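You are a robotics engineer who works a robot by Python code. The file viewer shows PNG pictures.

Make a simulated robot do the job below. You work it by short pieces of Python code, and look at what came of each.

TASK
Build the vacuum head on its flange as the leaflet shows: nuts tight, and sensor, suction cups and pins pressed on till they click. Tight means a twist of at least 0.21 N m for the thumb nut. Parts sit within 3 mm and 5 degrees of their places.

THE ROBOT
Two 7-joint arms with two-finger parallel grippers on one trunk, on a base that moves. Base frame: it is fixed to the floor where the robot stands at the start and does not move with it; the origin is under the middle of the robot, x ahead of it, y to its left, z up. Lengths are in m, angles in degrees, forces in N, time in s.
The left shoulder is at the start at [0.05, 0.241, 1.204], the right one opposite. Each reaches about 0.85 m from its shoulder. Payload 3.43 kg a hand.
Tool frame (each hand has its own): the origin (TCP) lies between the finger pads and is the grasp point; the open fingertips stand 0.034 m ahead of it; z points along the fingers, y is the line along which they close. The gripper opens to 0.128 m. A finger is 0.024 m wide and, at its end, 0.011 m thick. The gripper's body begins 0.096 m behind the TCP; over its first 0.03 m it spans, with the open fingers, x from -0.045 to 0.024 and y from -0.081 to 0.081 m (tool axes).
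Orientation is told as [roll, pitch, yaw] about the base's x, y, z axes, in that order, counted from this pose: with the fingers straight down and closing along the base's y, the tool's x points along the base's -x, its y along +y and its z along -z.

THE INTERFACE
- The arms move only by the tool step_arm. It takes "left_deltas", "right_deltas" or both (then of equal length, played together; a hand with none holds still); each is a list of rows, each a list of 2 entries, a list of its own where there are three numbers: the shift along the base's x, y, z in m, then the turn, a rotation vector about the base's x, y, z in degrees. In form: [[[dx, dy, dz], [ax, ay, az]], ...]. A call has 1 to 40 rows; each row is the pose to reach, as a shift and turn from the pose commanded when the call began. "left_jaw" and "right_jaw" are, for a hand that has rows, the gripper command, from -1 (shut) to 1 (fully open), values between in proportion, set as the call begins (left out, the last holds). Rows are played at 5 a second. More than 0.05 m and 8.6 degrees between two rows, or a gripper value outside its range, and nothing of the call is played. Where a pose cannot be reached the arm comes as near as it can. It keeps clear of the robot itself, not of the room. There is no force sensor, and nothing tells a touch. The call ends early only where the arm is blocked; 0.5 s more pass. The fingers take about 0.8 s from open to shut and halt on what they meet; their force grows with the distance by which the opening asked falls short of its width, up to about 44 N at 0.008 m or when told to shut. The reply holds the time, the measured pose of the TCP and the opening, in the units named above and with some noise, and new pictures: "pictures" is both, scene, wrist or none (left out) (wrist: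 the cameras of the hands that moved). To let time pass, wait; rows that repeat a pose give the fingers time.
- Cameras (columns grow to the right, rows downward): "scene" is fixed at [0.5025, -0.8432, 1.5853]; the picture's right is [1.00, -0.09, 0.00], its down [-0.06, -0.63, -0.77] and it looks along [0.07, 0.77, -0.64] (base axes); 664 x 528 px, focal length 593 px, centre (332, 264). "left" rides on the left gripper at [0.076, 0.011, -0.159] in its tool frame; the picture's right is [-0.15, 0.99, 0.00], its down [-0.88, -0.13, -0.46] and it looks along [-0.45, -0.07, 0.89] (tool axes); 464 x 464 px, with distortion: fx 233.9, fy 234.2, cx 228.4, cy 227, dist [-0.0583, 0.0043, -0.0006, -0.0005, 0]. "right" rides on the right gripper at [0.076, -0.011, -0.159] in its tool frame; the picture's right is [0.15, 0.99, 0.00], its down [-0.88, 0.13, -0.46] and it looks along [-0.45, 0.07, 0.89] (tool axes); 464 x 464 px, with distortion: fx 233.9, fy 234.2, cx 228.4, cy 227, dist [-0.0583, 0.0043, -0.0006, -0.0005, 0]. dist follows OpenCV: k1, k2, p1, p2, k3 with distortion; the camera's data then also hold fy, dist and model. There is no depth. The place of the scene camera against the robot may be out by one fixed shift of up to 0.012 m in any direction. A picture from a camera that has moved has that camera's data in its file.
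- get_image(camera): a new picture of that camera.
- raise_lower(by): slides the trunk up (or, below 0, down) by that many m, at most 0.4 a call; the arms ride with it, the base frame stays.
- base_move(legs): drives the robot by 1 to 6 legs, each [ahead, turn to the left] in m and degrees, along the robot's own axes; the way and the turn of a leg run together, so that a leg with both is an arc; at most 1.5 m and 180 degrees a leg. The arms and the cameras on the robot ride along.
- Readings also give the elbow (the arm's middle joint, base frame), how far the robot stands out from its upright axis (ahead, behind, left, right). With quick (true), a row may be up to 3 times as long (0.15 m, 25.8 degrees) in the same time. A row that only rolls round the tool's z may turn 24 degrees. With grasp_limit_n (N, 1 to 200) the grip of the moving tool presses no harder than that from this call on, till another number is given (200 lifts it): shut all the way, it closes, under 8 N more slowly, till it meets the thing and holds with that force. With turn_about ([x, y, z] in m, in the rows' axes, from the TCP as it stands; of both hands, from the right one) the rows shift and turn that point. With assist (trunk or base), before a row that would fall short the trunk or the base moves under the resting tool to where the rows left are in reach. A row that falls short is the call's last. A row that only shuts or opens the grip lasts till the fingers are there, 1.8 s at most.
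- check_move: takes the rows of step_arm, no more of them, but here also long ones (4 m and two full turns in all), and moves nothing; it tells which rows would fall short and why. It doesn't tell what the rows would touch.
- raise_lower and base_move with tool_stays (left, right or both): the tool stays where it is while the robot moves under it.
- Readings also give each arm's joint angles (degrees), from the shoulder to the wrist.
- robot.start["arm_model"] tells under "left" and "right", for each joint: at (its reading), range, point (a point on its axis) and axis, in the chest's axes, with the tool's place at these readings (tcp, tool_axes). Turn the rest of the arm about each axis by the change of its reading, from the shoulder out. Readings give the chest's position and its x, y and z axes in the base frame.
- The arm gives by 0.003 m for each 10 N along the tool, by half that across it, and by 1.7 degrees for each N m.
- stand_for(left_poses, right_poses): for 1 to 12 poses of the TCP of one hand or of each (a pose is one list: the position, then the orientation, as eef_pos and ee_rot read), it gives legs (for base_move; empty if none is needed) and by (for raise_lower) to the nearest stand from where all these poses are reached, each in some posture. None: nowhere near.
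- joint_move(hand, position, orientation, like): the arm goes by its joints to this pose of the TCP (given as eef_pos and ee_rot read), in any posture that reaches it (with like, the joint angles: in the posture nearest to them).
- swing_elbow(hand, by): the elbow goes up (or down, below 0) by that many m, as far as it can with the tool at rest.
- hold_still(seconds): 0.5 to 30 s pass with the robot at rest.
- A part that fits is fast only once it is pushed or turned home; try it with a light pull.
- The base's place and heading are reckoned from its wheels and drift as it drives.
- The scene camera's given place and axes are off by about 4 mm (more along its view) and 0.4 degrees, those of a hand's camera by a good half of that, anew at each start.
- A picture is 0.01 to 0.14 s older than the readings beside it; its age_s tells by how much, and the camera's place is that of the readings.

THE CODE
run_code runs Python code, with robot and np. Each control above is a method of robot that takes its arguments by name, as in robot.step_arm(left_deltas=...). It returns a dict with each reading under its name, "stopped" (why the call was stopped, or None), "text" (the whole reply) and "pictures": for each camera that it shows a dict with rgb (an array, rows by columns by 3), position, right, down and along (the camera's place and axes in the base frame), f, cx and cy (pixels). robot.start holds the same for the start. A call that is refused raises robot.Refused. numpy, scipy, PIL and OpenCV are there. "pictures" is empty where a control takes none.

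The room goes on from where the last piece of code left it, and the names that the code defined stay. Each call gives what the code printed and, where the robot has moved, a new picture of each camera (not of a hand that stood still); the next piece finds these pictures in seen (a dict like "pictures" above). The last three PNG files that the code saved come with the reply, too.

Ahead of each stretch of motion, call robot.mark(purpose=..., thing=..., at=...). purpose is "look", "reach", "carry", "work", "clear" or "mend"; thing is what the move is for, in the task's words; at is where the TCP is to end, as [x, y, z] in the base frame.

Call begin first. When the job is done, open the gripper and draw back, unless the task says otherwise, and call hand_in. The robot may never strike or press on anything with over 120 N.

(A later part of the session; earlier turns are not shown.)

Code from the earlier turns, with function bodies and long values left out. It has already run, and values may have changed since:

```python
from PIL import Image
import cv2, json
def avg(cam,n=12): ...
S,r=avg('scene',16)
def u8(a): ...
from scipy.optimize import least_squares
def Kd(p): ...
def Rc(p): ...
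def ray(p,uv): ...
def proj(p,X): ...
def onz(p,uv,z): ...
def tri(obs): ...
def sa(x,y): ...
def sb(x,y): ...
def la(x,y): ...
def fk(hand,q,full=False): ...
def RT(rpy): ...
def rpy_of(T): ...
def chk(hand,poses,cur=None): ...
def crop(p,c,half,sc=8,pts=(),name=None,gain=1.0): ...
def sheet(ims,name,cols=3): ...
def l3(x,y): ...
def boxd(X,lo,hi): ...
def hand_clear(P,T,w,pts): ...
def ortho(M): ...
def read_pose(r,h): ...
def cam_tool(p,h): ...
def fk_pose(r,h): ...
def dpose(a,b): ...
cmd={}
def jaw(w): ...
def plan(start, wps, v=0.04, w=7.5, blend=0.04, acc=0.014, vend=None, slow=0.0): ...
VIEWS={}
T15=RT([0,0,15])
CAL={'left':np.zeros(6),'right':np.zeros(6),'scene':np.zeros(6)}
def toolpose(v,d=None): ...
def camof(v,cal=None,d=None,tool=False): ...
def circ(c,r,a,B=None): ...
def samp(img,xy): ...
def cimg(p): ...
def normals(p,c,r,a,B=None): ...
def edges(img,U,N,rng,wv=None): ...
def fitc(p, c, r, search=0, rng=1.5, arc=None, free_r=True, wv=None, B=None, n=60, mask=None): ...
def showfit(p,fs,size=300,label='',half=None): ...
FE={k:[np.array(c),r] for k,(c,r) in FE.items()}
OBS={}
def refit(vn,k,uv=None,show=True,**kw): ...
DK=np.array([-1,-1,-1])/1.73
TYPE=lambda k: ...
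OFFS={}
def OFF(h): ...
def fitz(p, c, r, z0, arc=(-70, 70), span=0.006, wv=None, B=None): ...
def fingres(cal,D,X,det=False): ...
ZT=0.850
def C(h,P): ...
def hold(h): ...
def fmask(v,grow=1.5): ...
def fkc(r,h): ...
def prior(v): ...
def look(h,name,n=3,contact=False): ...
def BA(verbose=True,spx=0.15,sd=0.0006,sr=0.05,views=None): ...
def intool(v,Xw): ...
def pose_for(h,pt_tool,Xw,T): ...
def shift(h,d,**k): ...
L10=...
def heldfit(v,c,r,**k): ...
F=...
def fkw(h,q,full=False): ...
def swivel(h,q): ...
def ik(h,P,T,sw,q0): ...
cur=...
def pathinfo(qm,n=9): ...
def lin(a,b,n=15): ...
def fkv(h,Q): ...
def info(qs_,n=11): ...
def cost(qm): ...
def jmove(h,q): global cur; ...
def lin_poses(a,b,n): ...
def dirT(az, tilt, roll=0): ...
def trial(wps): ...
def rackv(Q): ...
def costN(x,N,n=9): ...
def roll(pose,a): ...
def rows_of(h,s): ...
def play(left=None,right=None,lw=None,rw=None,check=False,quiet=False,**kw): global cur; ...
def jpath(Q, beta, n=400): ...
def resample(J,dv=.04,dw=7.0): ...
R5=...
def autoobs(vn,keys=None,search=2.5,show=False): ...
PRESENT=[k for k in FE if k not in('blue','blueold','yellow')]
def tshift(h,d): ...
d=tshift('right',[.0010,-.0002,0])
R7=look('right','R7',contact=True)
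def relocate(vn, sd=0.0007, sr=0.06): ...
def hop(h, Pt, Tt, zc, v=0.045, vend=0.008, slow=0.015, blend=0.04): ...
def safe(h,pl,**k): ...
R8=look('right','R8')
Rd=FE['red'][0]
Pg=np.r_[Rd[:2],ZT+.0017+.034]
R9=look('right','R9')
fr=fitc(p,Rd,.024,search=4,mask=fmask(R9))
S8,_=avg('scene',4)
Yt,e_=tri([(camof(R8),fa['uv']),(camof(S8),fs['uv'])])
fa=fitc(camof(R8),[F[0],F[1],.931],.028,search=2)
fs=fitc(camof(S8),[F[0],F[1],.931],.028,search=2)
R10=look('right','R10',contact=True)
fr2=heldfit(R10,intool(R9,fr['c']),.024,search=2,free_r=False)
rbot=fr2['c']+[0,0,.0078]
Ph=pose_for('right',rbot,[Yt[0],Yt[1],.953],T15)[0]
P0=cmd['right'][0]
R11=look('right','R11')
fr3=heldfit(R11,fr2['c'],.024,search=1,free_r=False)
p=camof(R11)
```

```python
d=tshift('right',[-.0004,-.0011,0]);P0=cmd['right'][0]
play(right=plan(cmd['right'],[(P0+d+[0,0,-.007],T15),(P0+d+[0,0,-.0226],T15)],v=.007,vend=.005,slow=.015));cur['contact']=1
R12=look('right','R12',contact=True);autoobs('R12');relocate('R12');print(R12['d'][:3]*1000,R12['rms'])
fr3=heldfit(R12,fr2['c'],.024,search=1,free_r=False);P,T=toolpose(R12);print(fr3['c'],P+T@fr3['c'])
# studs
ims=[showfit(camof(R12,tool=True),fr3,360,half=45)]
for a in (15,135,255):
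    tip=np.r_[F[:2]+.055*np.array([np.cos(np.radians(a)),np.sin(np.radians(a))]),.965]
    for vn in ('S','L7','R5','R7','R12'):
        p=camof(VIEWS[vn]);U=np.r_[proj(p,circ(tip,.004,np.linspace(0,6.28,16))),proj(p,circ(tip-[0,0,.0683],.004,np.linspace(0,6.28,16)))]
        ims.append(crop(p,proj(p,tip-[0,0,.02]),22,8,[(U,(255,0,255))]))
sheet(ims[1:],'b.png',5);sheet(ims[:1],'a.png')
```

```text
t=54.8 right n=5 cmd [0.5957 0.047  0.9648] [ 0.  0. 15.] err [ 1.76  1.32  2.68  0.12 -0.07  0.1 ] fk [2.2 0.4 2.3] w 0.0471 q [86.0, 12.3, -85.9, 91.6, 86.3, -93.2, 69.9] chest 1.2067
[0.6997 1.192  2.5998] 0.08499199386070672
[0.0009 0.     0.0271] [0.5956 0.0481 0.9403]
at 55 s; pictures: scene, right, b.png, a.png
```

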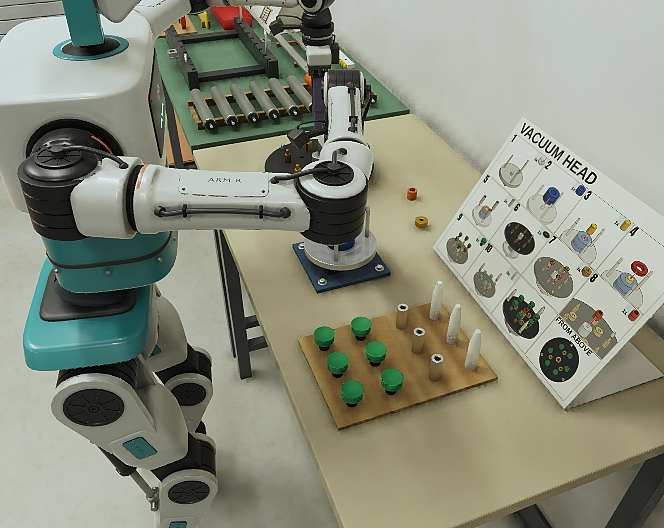

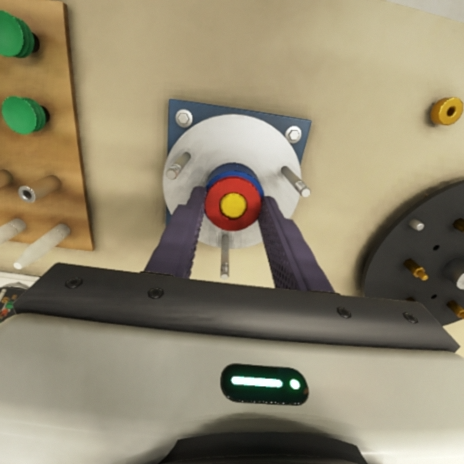

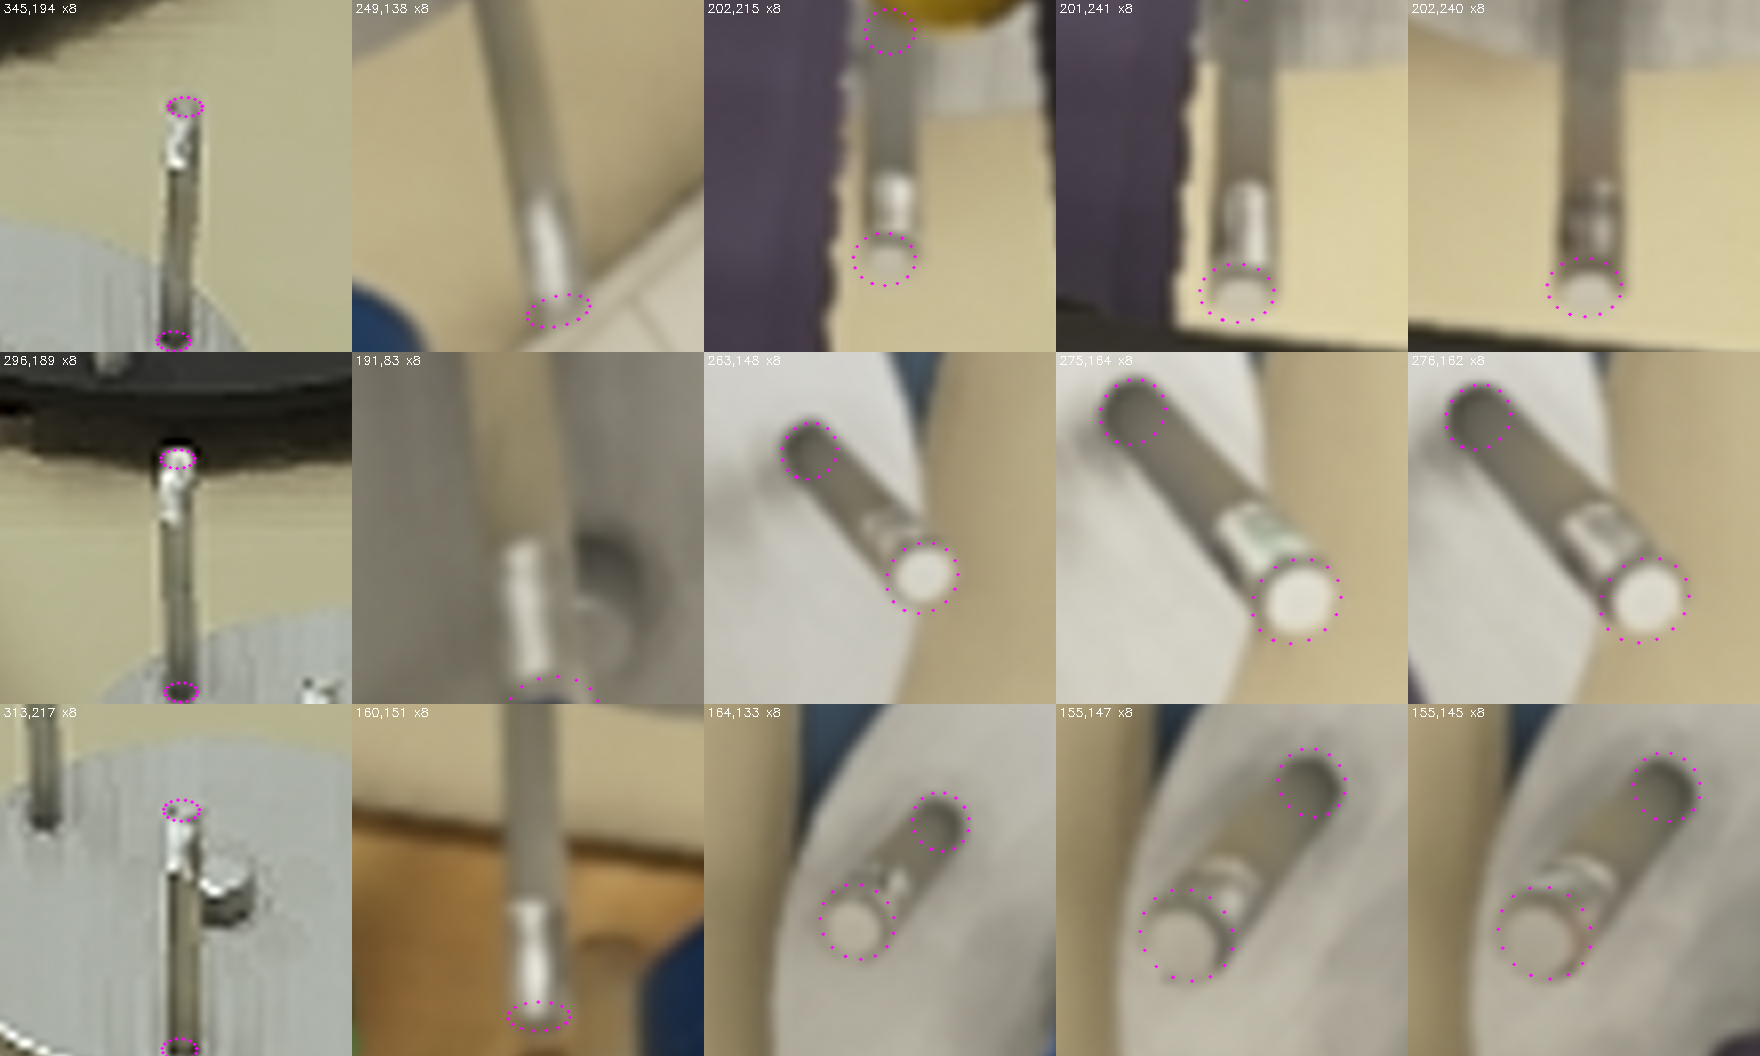

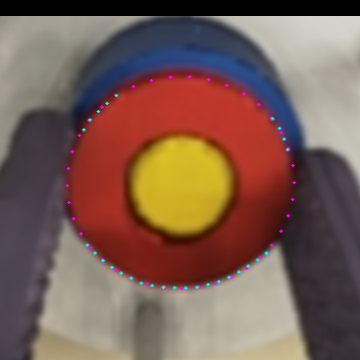

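```python
def pol(c,r,a,z): return np.array([c[0]+r*np.cos(np.radians(a)),c[1]+r*np.sin(np.radians(a)),z])
for i,a in enumerate((15.2,135.2,255.2)): FE[f'stud{i+1}']=[pol(F,.055,a,.9655),.0029]
ims=[]
for vn,ks in (('R5',(2,3)),('R7',(2,3)),('R11',(2,3)),('R12',(2,3)),('R8',(2,3))):
    for i in ks:
        f=refit(vn,f'stud{i}',search=1.5,rng=1,wv=DK);f['s']=.25
        if f['ok']<.7: del OBS[vn,f'stud{i}']
for vn in ('R7','R12','R5'):
    f=refit(vn,'stud1',search=1.5,rng=1,wv=[0,-.3,-1]);f['s']=.35
for i in (2,): f=refit('S',f'stud{i}',search=1,rng=1,wv=DK);f['s']=.4
sheet(ims,'a.png',7)
X=BA(False);F=FE['flange'][0]
for i in (1,2,3):
    d=X[f'stud{i}']-F;print(X[f'stud{i}'],np.hypot(*d[:2]),np.degrees(np.arctan2(d[1],d[0])))
print(F,{h:np.round(CAL[h][:3]*1000,2) for h in CAL},[X[k] for k in ('sp1','sp2','sp3')])
OFFS['right']=np.array([.001,.0006,.0004])
robot.mark(purpose="clear",thing="red ring",at=list(cmd['right'][0]+[0,0,.07]))
play(right=hold('right'),rw=.058,quiet=True)
Pg=FE['sp1'][0]+[0,0,-.018+.034];P0=cmd['right'][0]
robot.mark(purpose="reach",thing="first spacer",at=list(Pg))
safe('right',plan(cmd['right'],[(np.r_[P0[:2],1.04],T15),(np.r_[C('right',Pg)[:2],1.01],T15),(C('right',Pg),T15)],v=.045,vend=.009,slow=.02))
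PRESENT.remove('red')
v=look('right','Rs1a');print(autoobs('Rs1a'));relocate('Rs1a');print(v['d'][:3]*1000,v['rms'],intool(v,FE['sp1'][0]))
S9,_=avg('scene',3);S9['hand']='scene'
sheet([crop(v,(232,200),45,6),crop(S9,(340,235),45,6)],'b.png')
```

```text
[0.648  0.0629 0.9661] 0.054308601469021806 15.855608904574943
[0.5564 0.0866 0.9661] 0.05510199474180047 135.56711356475648
[ 0.5817 -0.005   0.9661] 0.054861036636274216 -104.77078960269768
[0.5957 0.0481 0.8967] {'left': array([ 1.11,  0.12, -0.41]), 'right': array([-2.04, -4.01,  2.3 ]), 'scene': array([-4.4 , -9.91,  0.37])} [array([ 0.6813, -0.146 ,  0.9018]), array([ 0.6975, -0.2037,  0.9018]), array([ 0.7137, -0.2614,  0.9018])]
t=58.9 right n=14 cmd [ 0.6803 -0.1466  0.9174] [ 0.  0. 15.] err [2.87 0.38 1.16 0.1  0.03 0.1 ] fk [ 0.8 -0.4  0.3] w 0.0579 q [80.0, 39.7, -86.0, 91.8, 82.4, -87.8, 42.8] chest 1.21
['cupD', 'cupF', 'sp1', 'bolt1', 'bolt3']
[2.0556 0.0381 0.6789] 0.08363438597575786 [0.0009 0.0008 0.0163]
at 59 s; pictures: scene, right, a.png, b.png
```

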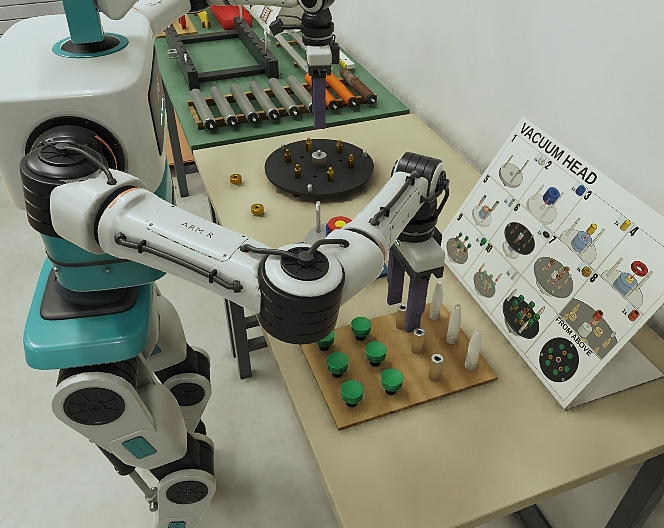

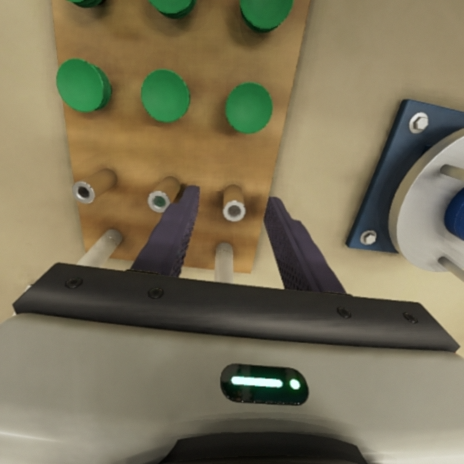

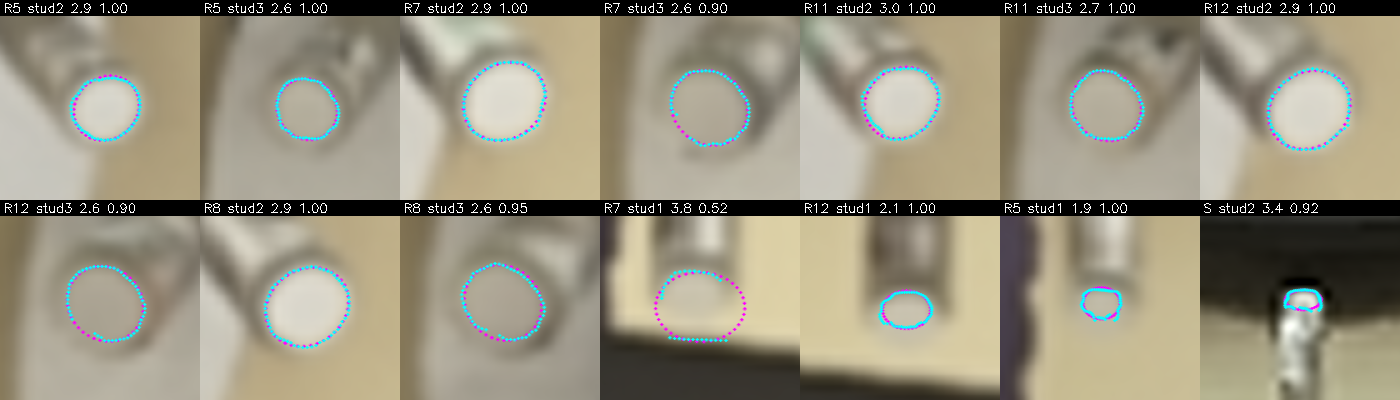

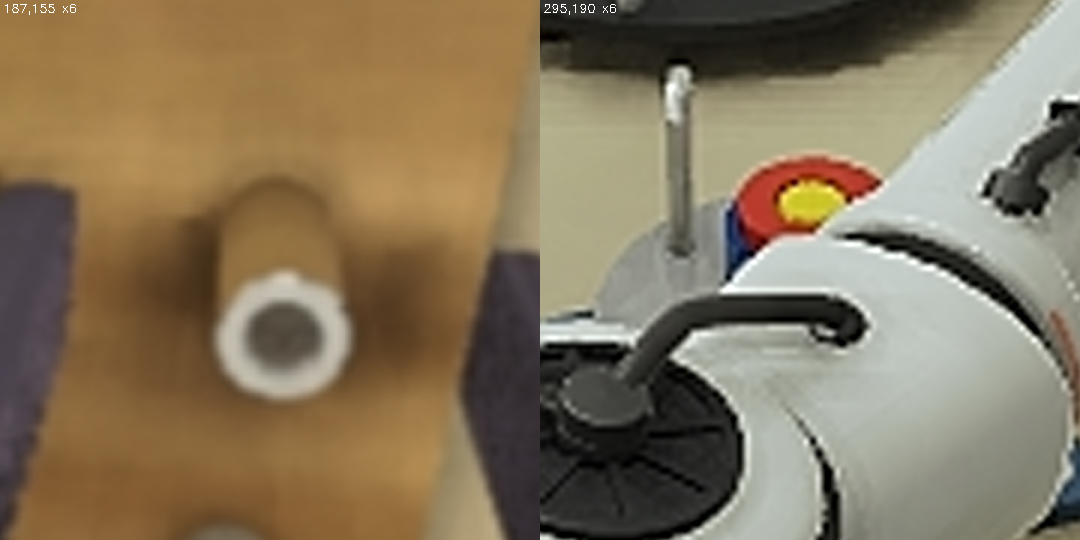

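```python
for k in [k for k in OBS if k[1]=='stud1']+[('S','stud2')]: del OBS[k]
FE['stud1'][0]=pol(F,.055,15.4,.9661)
PRESENT+=['stud2','stud3'];WV={'bolt':DK,'boss':DK,'sp':np.array([0,-.3,-1.]),'stud':DK}
def autoobs(vn,keys=None,search=2.5,extra_mask=None):
    v=VIEWS[vn];p=camof(v);m=fmask(v);yy,xx=np.mgrid[:464,:464]
    m|= yy>(258+(xx-50)*.1 if v['hand']=='right' else 296-(xx-50)*.1)
    if extra_mask is not None: m|=extra_mask
    out=[]
    for k in (PRESENT if keys is None else keys):
        c,r=FE[k];d=c-p['position']
        if d@p['along']<.05 or np.degrees(np.arccos(d@p['along']/np.linalg.norm(d)))>52: continue
        U=proj(p,circ(c,r,np.linspace(0,6.283,24)));ins=(U.min(1)>4)&(U.max(1)<459)
        vis=ins&~m[np.clip(U[:,1].astype(int),0,463),np.clip(U[:,0].astype(int),0,463)]
        if vis.mean()<(.6 if r>.05 else .95): continue
        t=TYPE(k)
        f=fitc(p,c,r,search=search,wv=WV.get(t),mask=m,n=120 if r>.05 else 60,free_r=r<.05,rng=1.5 if r>.006 else 1)
        if f['ok']>(.5 if r>.05 else .75 if r>.006 else .85) and abs(f['r']-r)<(.0009 if r>.006 else .0005) and np.linalg.norm(f['uv']-proj(p,c))<4:
            f['s']=.3 if t in('bolt','nut') else .2;OBS[vn,k]=f;out.append(k)
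    return out
def see(h,name,contact=False,keys=None,held=None,say=True):
    v=look(h,name,contact=contact);m=None
    if held is not None:
        pt=camof(v,tool=True);m=np.zeros((464,464),np.uint8)
        U=np.concatenate([proj(pt,circ(c,r+.002,np.linspace(0,6.28,30))) for c,r in held]);cv2.fillConvexPoly(m,cv2.convexHull(U.astype(np.int32)),1);m=m>0
    ks=autoobs(name,keys,extra_mask=m);relocate(name)
    if say: print(' ',name,ks,'d',np.round(v['d'][:3]*1000,1),'rms',round(v.get('rms',0),2))
    return v
def ring(p,c,r): return dict(U=proj(p,circ(c,r,np.linspace(0,6.28,24))),E=np.zeros((0,2)))
def sp_pick_carry(k,va,stud,yaw):
    top0=intool(va,FE[k][0]);assert np.hypot(*top0[:2])<.004
    play(right=hold('right'),rw=0,grasp_limit_n=15);cur['contact']=1;assert .016<cur['right_gripper_width']<.02
    vb=look('right',k+'b',contact=True);f=heldfit(vb,top0*[1,0,1],.009,search=1.5,wv=WV['sp'],free_r=False);print('  top before',top0,'after',f['c'],f['ok'])
    PRESENT.remove(k);top=f['c'];bot=top+[0,0,.0437];T=RT([0,0,yaw]);tip=FE[stud][0]
    Ph=pose_for('right',bot,tip+[0,0,.010],T)[0];P0,T0=cmd['right']
    robot.mark(purpose="carry",thing="spacer",at=list(Ph-[0,0,.079]))
    safe('right',plan(cmd['right'],[(np.r_[P0[:2],1.02],T0),(np.r_[Ph[:2],Ph[2]+.02],T),(Ph,T)],v=.04,vend=.01,slow=.005))
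    return sp_measure(k+'c',top,stud)
def sp_measure(name,top,stud):
    vc=see('right',name,held=[(top,.009),(top+[0,0,.0437],.009)]);pt=camof(vc,tool=True)
    f1=heldfit(vc,top,.009,search=1,wv=WV['sp'],free_r=False);f2=heldfit(vc,f1['c']+[0,0,.0437],.009,arc=(-80,80),free_r=False)
    tg=intool(vc,FE[stud][0]);print('  top',f1['c'],'bot',f2['c'],f2['ok'],'target',tg)
    sheet([showfit(pt,[f1,f2,ring(pt,tg,.0037),ring(pt,tg+[0,0,.069],.0037)],700,half=32)],'a.png');return vc,f1,f2,tg
vc,f1,f2,tg=sp_pick_carry('sp1',VIEWS['Rs1a'],'stud1',15)
```

```text
t=62.6 right n=1 cmd [ 0.6803 -0.1466  0.9174] [ 0.  0. 15.] err [ 2.87  0.28  1.06  0.12 -0.07  0.1 ] fk [ 0.8 -0.5  0.3] w 0.0175 q [80.0, 39.7, -86.0, 91.8, 82.4, -87.8, 42.8] chest 1.21
  top before [0.0009 0.0008 0.0163] after [ 0.0007 -0.0005  0.0163] 0.26666666666666666
t=65.5 right n=12 cmd [0.6483 0.0627 1.0357] [ 0.  0. 15.] err [ 3.39  0.57 -0.38  0.1   0.03  0.1 ] fk [ 0.7  0.5 -0.9] w 0.0172 q [92.9, 6.5, -82.1, 74.6, 90.7, -98.7, 59.2] chest 1.2068
  sp1c ['nut2', 'flange', 'cupD', 'stud2'] d [ 1.9  0.2 -0.6] rms 0.07
  top [0.0005 0.0009 0.0163] bot [0.0006 0.0001 0.06  ] 0.6538461538461539 target [0.0014 0.0001 0.069 ]
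at 65 s; pictures: scene, right, a.png
```

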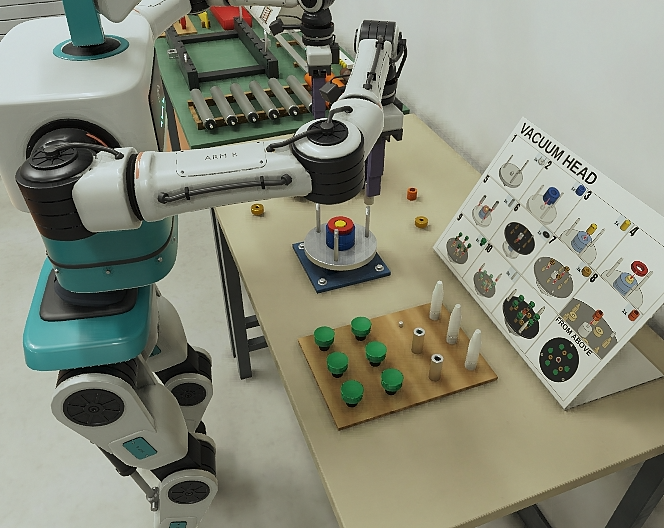

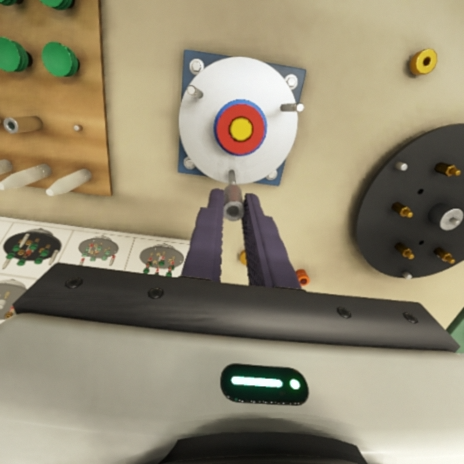

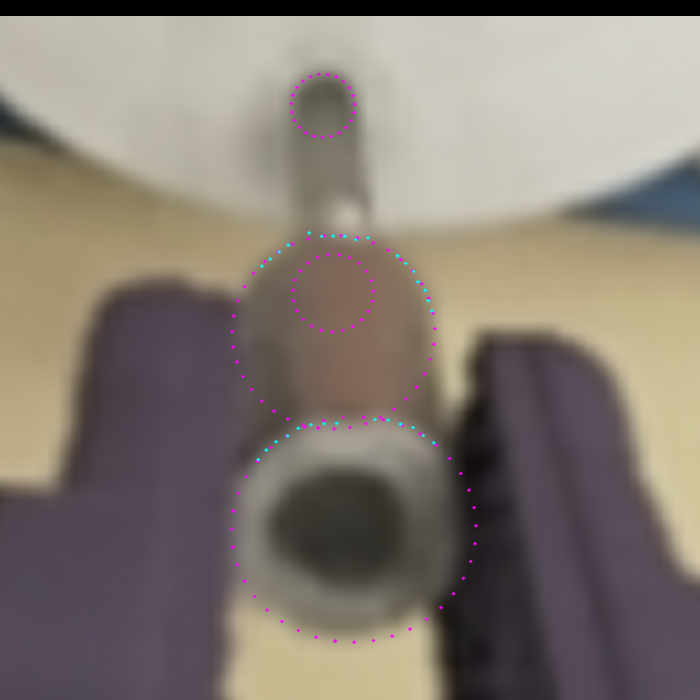

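```python
S10,_=avg('scene',4);S10['hand']='scene';ps=camof(S10);P,T=toolpose(vc)
im0=crop(S10,proj(ps,FE['stud1'][0]),20,15,[(proj(ps,circ(P+T@f2['c'],.009,np.linspace(0,6.28,24))),(255,0,255)),(proj(ps,circ(FE['stud1'][0],.0037,np.linspace(0,6.28,12))),(255,0,0))])
def descend(h,dxy,steps):
    # rows straight down; the sideways correction is done within the first row
    P0,T0=cmd[h];d=tshift(h,[dxy[0],dxy[1],0]);d[2]=0
    return [(P0+d-[0,0,z],T0) for z in np.cumsum(steps)]
def sp_insert(name,top,bot,tg):
    gap=tg[2]-bot[2];tot=gap+(FE['stud1'][0][2]-F[2])-.0005
    st=[.002,gap-.005,.003,.003,.004,.008];rest=tot-sum(st)-.009;st+=[rest*.3,rest*.4,rest*.3,.006,.003]
    play(right=descend('right',tg[:2]-bot[:2],st));cur['contact']=1
    v=see('right',name,contact=True,held=[(top,.009),(bot,.009)]);f=heldfit(v,top,.0048,search=2,wv=-DK);P,T=toolpose(v);print('  bore in hand',f['c'],f['r'],'world',P+T@f['c'])
    return v,f
v,f=sp_insert('sp1d',f1['c'],f2['c'],tg)
sheet([im0,showfit(camof(v,tool=True),f,600,half=35)],'a.png')
```

```text
t=67.9 right n=11 cmd [0.6476 0.0625 0.9577] [ 0.  0. 15.] err [ 1.15  0.7  -0.69  0.12 -0.07  0.1 ] fk [ 0.5  0.7 -1.2] w 0.0172 q [86.1, 7.2, -87.0, 76.3, 85.7, -91.4, 59.7] chest 1.2061
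  sp1d ['flange', 'stud2', 'stud3'] d [ 1.   0.5 -0.3] rms 0.24
  bore in hand [0.     0.0002 0.0163] 0.005726034458066115 world [0.6485 0.0632 0.9411]
at 68 s; pictures: scene, right, a.png
```

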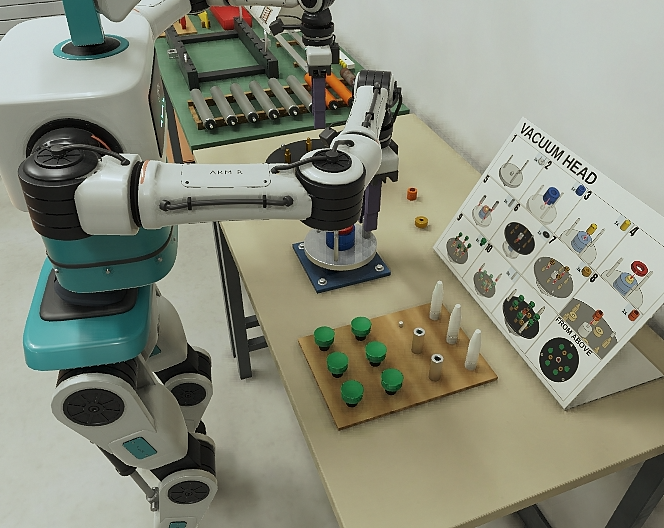

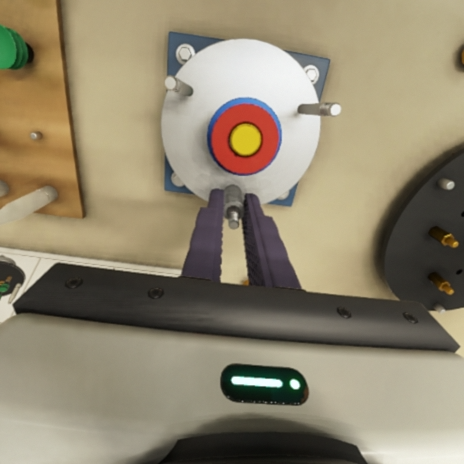

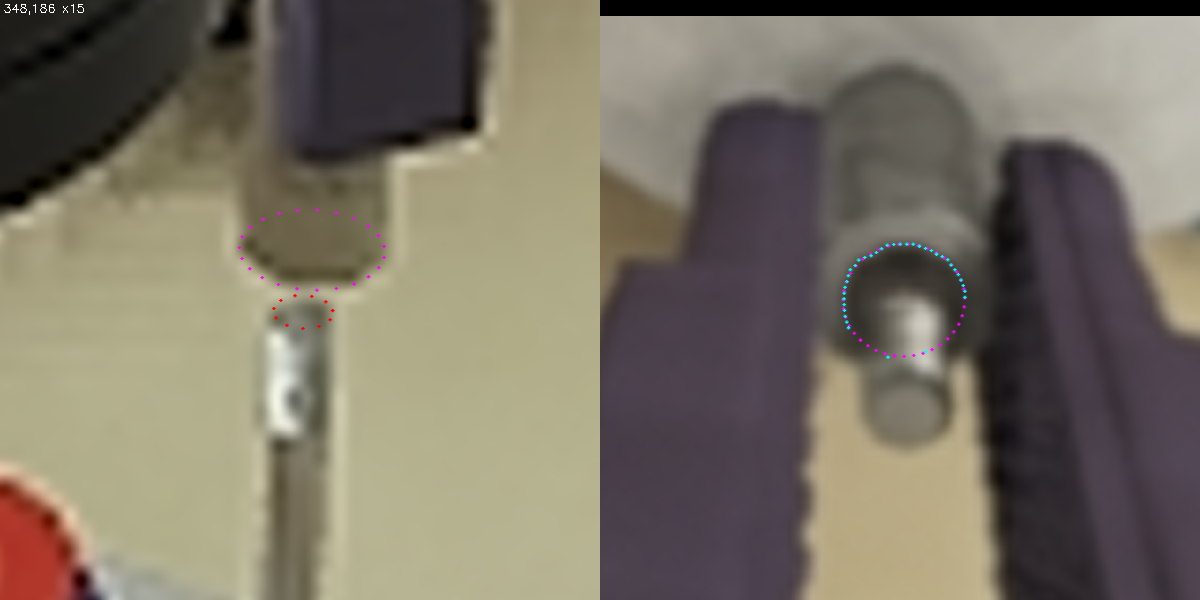

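```python
def release(h,w,thing,up=.06):
    robot.mark(purpose="clear",thing=thing,at=list(cmd[h][0]+[0,0,up]))
    play(**{h:hold(h),h[0]+'w':w},quiet=True)
def reach(h,Pg,T,z1,z2,thing,w=None,vend=.009,slow=.02):
    robot.mark(purpose="reach",thing=thing,at=[float(x) for x in Pg]);P0,T0=cmd[h];Pc=C(h,Pg)
    k={} if w is None else {h[0]+'w':w}
    return safe(h,plan(cmd[h],[(np.r_[P0[:2],z1],T0),(np.r_[Pc[:2],z2],T),(Pc,T)],v=.045,vend=vend,slow=slow),**k)
def sp_pick_carry(k,va,stud,yaw):
    f0=fitc(camof(va),FE[k][0],.009,search=3,wv=WV['sp']);top0=intool(va,f0['c']);assert np.hypot(*top0[:2])<.004 and f0['ok']>.6,(top0,f0['ok'])
    play(right=hold('right'),rw=0,grasp_limit_n=15,quiet=True);cur['contact']=1;assert .016<cur['right_gripper_width']<.02
    vb=look('right',k+'b',contact=True);f=heldfit(vb,top0*[1,0,1],.0057,search=1.5,wv=-DK);print('  top before',top0,'after',f['c'],f['r'],f['ok'])
    PRESENT.remove(k);top=top0*[1,0,1];bot=top+[0,0,.0437];T=RT([0,0,yaw]);tip=FE[stud][0]
    Ph=pose_for('right',bot,tip+[0,0,.010],T)[0];P0,T0=cmd['right']
    robot.mark(purpose="carry",thing="spacer",at=list(Ph-[0,0,.079]))
    safe('right',plan(cmd['right'],[(np.r_[P0[:2],1.02],T0),(np.r_[Ph[:2],Ph[2]+.02],T),(Ph,T)],v=.04,vend=.01,slow=.005))
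    return sp_measure(k+'c',top,stud)
def sp_measure(name,top,stud):
    vc=see('right',name,held=[(top,.009),(top+[0,0,.0437],.009)]);pt=camof(vc,tool=True)
    f1=heldfit(vc,top,.0057,search=1,wv=-DK);f2=heldfit(vc,top+[0,0,.0437],.009,arc=(-80,80),free_r=False)
    tg=intool(vc,FE[stud][0]);print('  top',f1['c'],'bot',f2['c'],f2['ok'],'target',tg)
    Sx,_=avg('scene',3);Sx['hand']='scene';ps=camof(Sx);P,T=toolpose(vc)
    im0=crop(Sx,proj(ps,FE[stud][0]),20,15,[(proj(ps,circ(P+T@f2['c'],.009,np.linspace(0,6.28,24))),(255,0,255)),(proj(ps,circ(FE[stud][0],.0037,np.linspace(0,6.28,12))),(255,0,0))])
    sheet([showfit(pt,[f1,f2,ring(pt,tg,.0037),ring(pt,tg+[0,0,.069],.0037)],600,half=32),im0],'a.png');return vc,f1,f2,tg
OFFS['right']=np.array([.0014,.0005,.0001])
release('right',.034,'first spacer')
reach('right',FE['sp2'][0]+[0,0,.016],T15,1.035,1.0,'second spacer')
va=see('right','sp2a')
vc,f1,f2,tg=sp_pick_carry('sp2',va,'stud2',-20)
```

```text
t=72.1 right n=15 cmd [ 0.6961 -0.2042  0.9177] [ 0.  0. 15.] err [ 2.45  0.96 -0.94  0.03 -0.1   0.1 ] fk [ 2.4  0.4 -0.8] w 0.0342 q [79.7, 46.0, -85.5, 89.6, 82.9, -87.0, 34.3] chest 1.2105
  sp2a ['cupD', 'cupE', 'sp2', 'sp3', 'bolt3'] d [ 1.4  0.4 -1. ] rms 0.12
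  top before [-0.0002 -0.0001  0.0149] after [ 0.0006 -0.0003  0.0149] 0.004778044015092832 0.6666666666666666
t=77.2 right n=15 cmd [0.5548 0.0862 1.0346] [  0.   0. -20.] err [ 1.06 -0.19 -0.82  0.09 -0.03  0.2 ] fk [ 1.5  1.3 -1.9] w 0.0174 q [94.1, 5.4, -83.1, 91.8, 94.3, -97.0, 112.6] chest 1.2054
  sp2c ['cupA', 'cupB', 'cupD', 'bolt2'] d [ 1.   1.1 -0.7] rms 0.08
  top [-0.0003  0.0001  0.0149] bot [-0.0002 -0.0003  0.0586] 0.7307692307692307 target [-0.0008 -0.0006  0.0679]
at 77 s; pictures: scene, right, a.png
```

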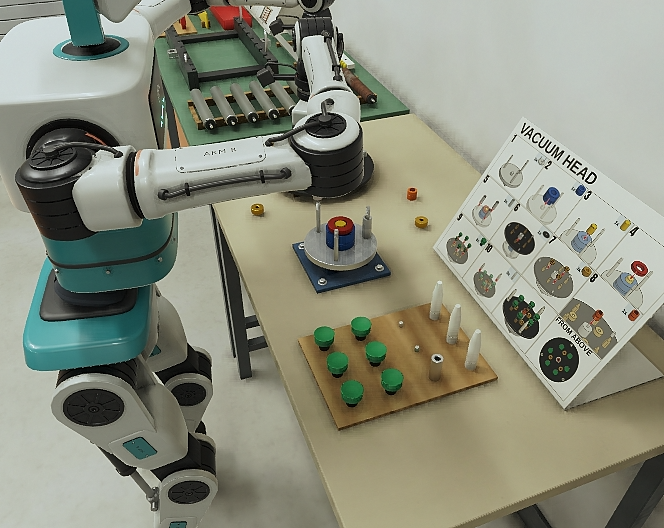

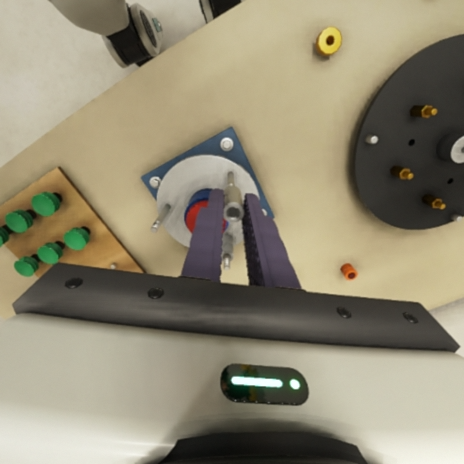

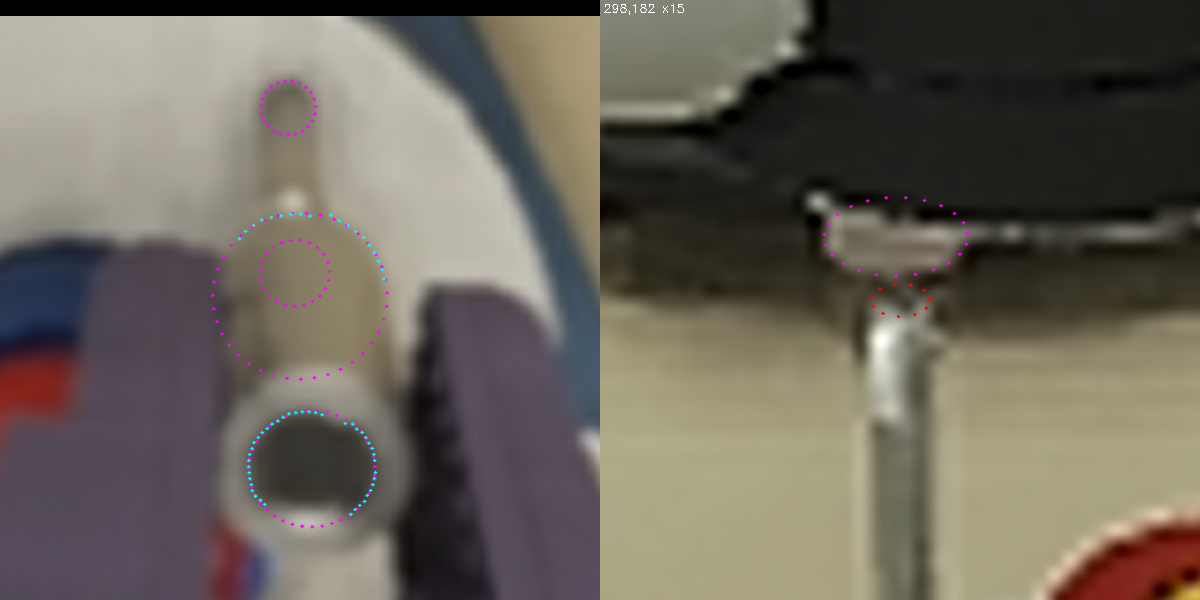

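```python
v,f=sp_insert('sp2d',f1['c'],f2['c']*[1,0,1],tg)
im1=showfit(camof(v,tool=True),f,500,half=35);Image.fromarray(im1).save('b.png')
assert abs(v['d'][2])<.003 and np.linalg.norm(f['c']-f1['c'])<.002
release('right',.032,'second spacer')
reach('right',FE['sp3'][0]+[0,0,.016],T15,1.045,1.0,'third spacer')
va=see('right','sp3a')
vc,f1,f2,tg=sp_pick_carry('sp3',va,'stud3',50)
```

```text
t=79.8 right n=11 cmd [0.5552 0.0854 0.9564] [  0.   0. -20.] err [ 1.83  1.18 -0.44  0.19 -0.07  0.2 ] fk [ 2.2  1.2 -1.3] w 0.0174 q [86.5, 6.1, -88.8, 93.0, 86.5, -90.8, 112.4] chest 1.2055
  sp2d ['bolt2'] d [ 1.5  0.8 -0.3] rms 0.02
  bore in hand [-0.0004  0.0001  0.0149] 0.0058354119618176 world [0.5571 0.0862 0.9412]
t=84.6 right n=18 cmd [ 0.7123 -0.2619  0.9177] [ 0.  0. 15.] err [ 1.9  -0.27 -1.34 -0.1  -0.03  0.1 ] fk [ 2.1 -0.4 -2.1] w 0.0323 q [80.0, 51.0, -85.6, 85.2, 84.0, -86.1, 25.1] chest 1.2092
  sp3a ['cupD', 'cupE', 'cupF', 'sp3'] d [ 1.2 -0.7 -1. ] rms 0.16
  top before [-0.0006  0.0009  0.0149] after [-0.0008  0.0002  0.0149] 0.005291869506971988 0.75
t=89.6 right n=14 cmd [ 0.58   -0.0059  1.0346] [ 0.  0. 50.] err [-0.87  0.93 -0.37 -0.02  0.28 -0.2 ] fk [-0.7  1.1 -0.9] w 0.0173 q [93.4, 21.7, -82.1, 102.0, 95.3, -98.4, 37.0] chest 1.2045
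  sp3c ['nut2', 'nut1', 'bolt1'] d [-0.6  1.  -0.1] rms 0.14
  top [-0.0012  0.0002  0.0149] bot [-0.0007 -0.0002  0.0586] 0.6153846153846154 target [-0.0017 -0.0021  0.0683]
at 90 s; pictures: scene, right, b.png, a.png
```

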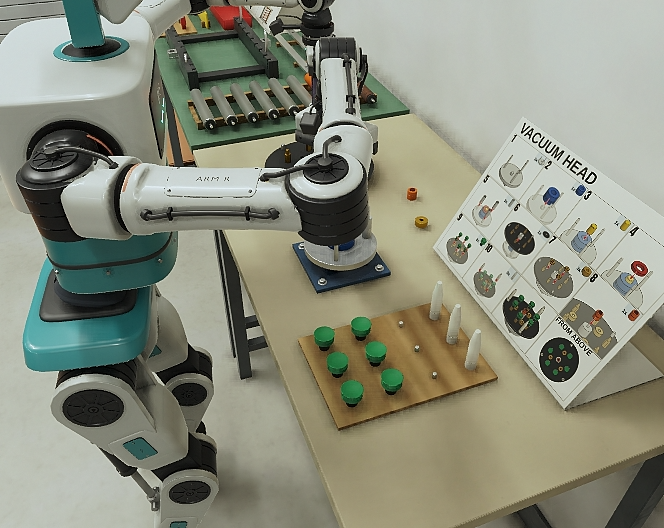

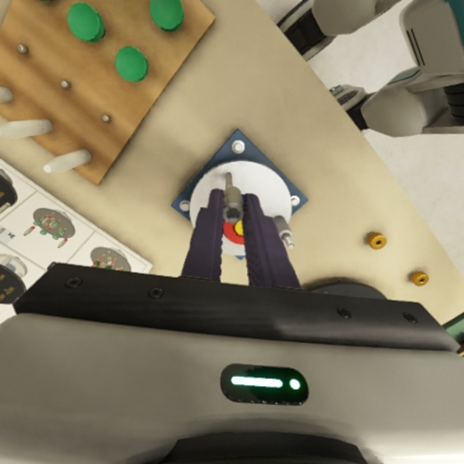

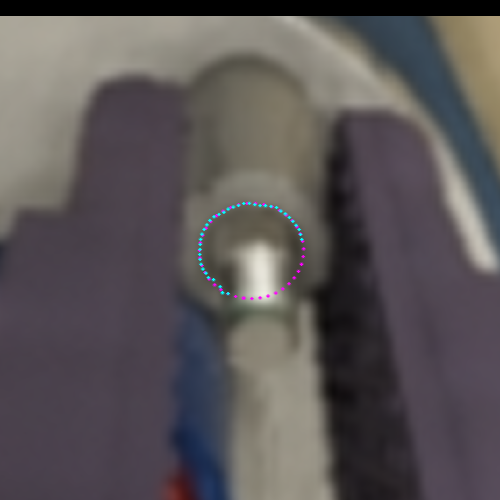

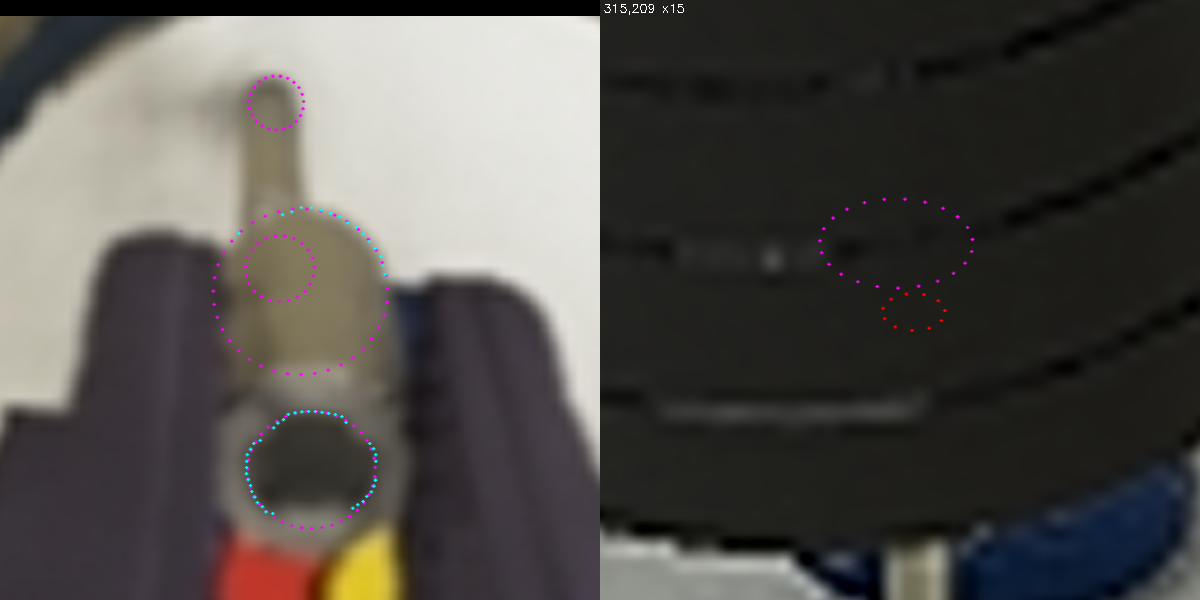

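```python
v,f=sp_insert('sp3d',f1['c'],np.array([-.0008,0,.0586]),tg+[0,-.0003,0])
Image.fromarray(showfit(camof(v,tool=True),f,500,half=35)).save('b.png')
L11=see('left','L11',keys=['plate','boss','nut2','bolt2','bolt4'])
Pl=FE['plate'][0];print(Pl,FE['boss'])
def l10(x,y): return (67+(x+.5)/4-.5,(y+.5)/4-.5)
ims=[];WV.update(hole=-DK,peg=DK,nip=DK,hub=DK)
for nm,pts,z,r in (('hole',[(755,551),(482,676),(712,835)],.874,.0044),('peg',[(900,366),(279,667),(779,991)],.886,.0045),('nip',[(679,441),(892,612),(430,561),(429,818),(627,942)],.906,.0035),('hub',[(650,720)],.908,.0035)):
    for i,q in enumerate(pts):
        p=camof(L10);c=onz(p,l10(*q),z);FE[f'{nm}{i+1}']=[c,r];f=refit('L10',f'{nm}{i+1}',search=1,rng=1,wv=WV[nm]);d=f['c']-Pl;FE[f'{nm}{i+1}'][0]=f['c']
        print(nm,i+1,f['c'],'r %.1f R %.1f ang %.2f'%(f['r']*1000,np.hypot(*d[:2])*1000,np.degrees(np.arctan2(d[1],d[0]))),round(f['ok'],2))
sheet(ims,'a.png',6)
```

```text
t=92.2 right n=11 cmd [ 0.5824 -0.0068  0.9559] [ 0.  0. 50.] err [ 0.19  0.56 -0.19 -0.06 -0.08 -0.2 ] fk [ 0.1  0.6 -0.3] w 0.0172 q [85.6, 22.6, -87.3, 103.1, 86.2, -91.9, 36.5] chest 1.2045
  sp3d ['nut2', 'cupD', 'bolt1'] d [0.3 0.4 0.2] rms 0.06
  bore in hand [0.0006 0.001  0.0149] 0.00434151181213033 world [ 0.5815 -0.0061  0.9412]
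  L11 ['plate', 'boss', 'nut2', 'bolt2', 'bolt4'] d [ 0.3  0.3 -0.4] rms 0.17
[0.5792 0.3862 0.874 ] [array([0.5791, 0.3861, 0.9004]), 0.0175]
hole 1 [0.5401 0.4246 0.874 ] r 4.6 R 54.9 ang 135.54 1.0
hole 2 [0.5658 0.3327 0.874 ] r 4.8 R 55.2 ang -104.07 0.98
hole 3 [0.6324 0.4008 0.874 ] r 4.4 R 55.1 ang 15.34 1.0
peg 1 [0.4952 0.4685 0.886 ] r 4.5 R 117.6 ang 135.61 1.0
peg 2 [0.5502 0.2721 0.886 ] r 4.5 R 117.8 ang -104.29 1.0
peg 3 [0.6926 0.4177 0.886 ] r 4.4 R 117.6 ang 15.52 1.0
nip 1 [0.5054 0.4049 0.906 ] r 2.3 R 76.1 ang 165.79 1.0
nip 2 [0.5585 0.4601 0.906 ] r 3.6 R 76.7 ang 105.66 0.87
nip 3 [0.5259 0.3316 0.906 ] r 3.0 R 76.3 ang -134.34 0.85
nip 4 [0.5998 0.3125 0.906 ] r 3.3 R 76.5 ang -74.45 1.0
nip 5 [0.6538 0.3673 0.906 ] r 3.4 R 76.9 ang -14.20 1.0
hub 1 [0.5793 0.3861 0.908 ] r 2.7 R 0.1 ang -35.73 1.0
at 92 s; pictures: scene, right, b.png, a.png
```

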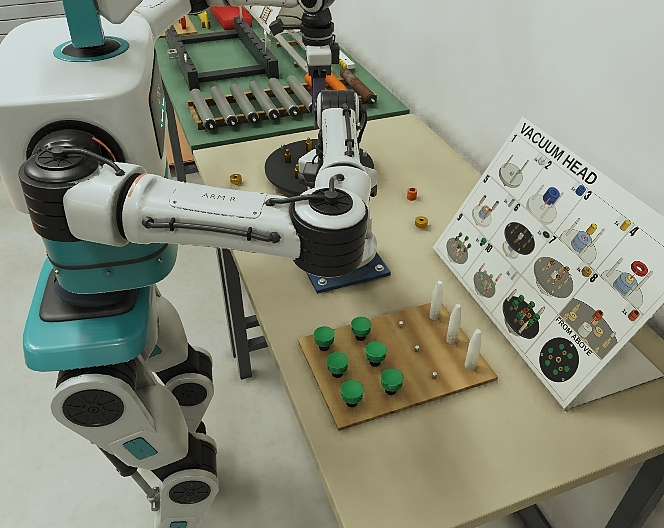

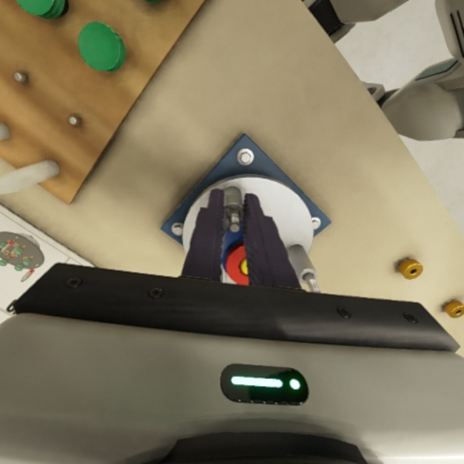

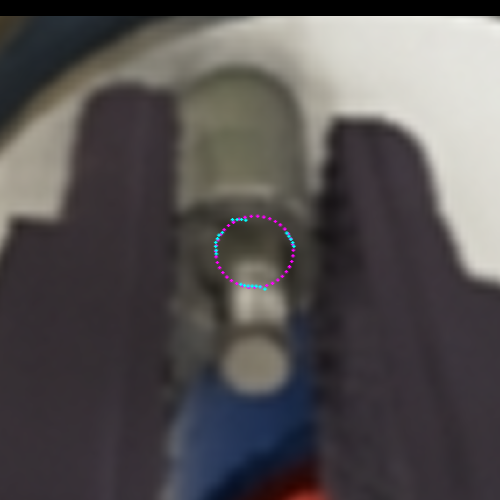

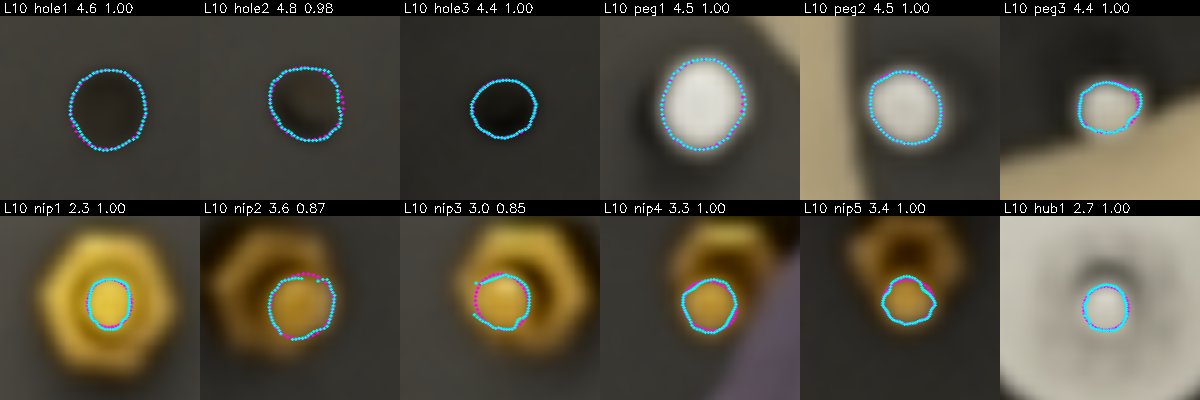

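```python
release('right',.032,'third spacer')
P0,T0=cmd['right'];pr=plan(cmd['right'],[(np.r_[P0[:2],1.04],T0),([.65,-.36,1.0],T15),([.655,-.385,.965],T15)],v=.045)
Pg=np.r_[Pl[:2],Pl[2]+.003+.034];T0L=RT([0,0,0]);OFFS['left']=np.array([.0002,0,-.0005])
pl=plan(cmd['left'],[(C('left',Pg),T0L)],v=.025,vend=.008,slow=.02);pl=hold('left')*(len(pr)-len(pl))+pl
t=play(pl,pr,check=True);print(t);assert t.startswith('every')
robot.mark(purpose="reach",thing="plate",at=list(Pg))
play(pl,pr)
PK=['hole1','hole2','hole3','peg1','peg2','peg3','boss','plate']
L12=see('left','L12',keys=PK+['nut2','bolt2','bolt4']);print(intool(L12,FE['boss'][0]))
Rw=see('right','Rw')
S11,_=avg('scene',8);S11['hand']='scene';S11['name']='S11';VIEWS['S11']=S11
ps=camof(S);ims=[]
for nm,xy,r in (('nip4',FE['nip4'][0],.0035),('nip3',FE['nip3'][0],.0035),('peg2',FE['peg2'][0],.0045),('hub',Pl,.0035)):
    U=proj(ps,np.array([[xy[0],xy[1],.874+h] for h in np.arange(0,.046,.005)]));ims.append(crop(S,U[4],14,14,[(U,(255,0,255))]))
sheet(ims,'a.png',4);sheet([crop(S11,(340,235),45,8),crop(L12,(232,180),120,3)],'b.png')
```

```text
every row is in reach
t=96.5 left n=15 cmd [0.579  0.3862 0.9115] [0. 0. 0.] err [ 1.46 -0.   -1.22 -0.1  -0.2  -0.  ] fk [ 0.9 -0.7 -0.4] w 0.0606 q [88.8, 63.4, -98.8, 101.8, 87.3, -80.2, 32.7] chest 1.204
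t=96.5 right n=15 cmd [ 0.655 -0.385  0.965] [ 0.  0. 15.] err [-0.4  -0.4  -0.2   0.07  0.12 -0.  ] fk [-0.9 -0.7  0.1] w 0.0325 q [83.5, 72.6, -82.5, 95.2, 88.3, -91.5, 13.4] chest 1.204
  L12 ['hole1', 'hole2', 'hole3', 'peg1', 'boss', 'plate'] d [ 1.  -0.8 -0.7] rms 0.2
[0.001  0.0007 0.0104]
  Rw ['cupB', 'cupC', 'cupD', 'cupE', 'cupF'] d [-0.4 -0.6  0. ] rms 0.08
at 96 s; pictures: scene, right, left, a.png, b.png
```

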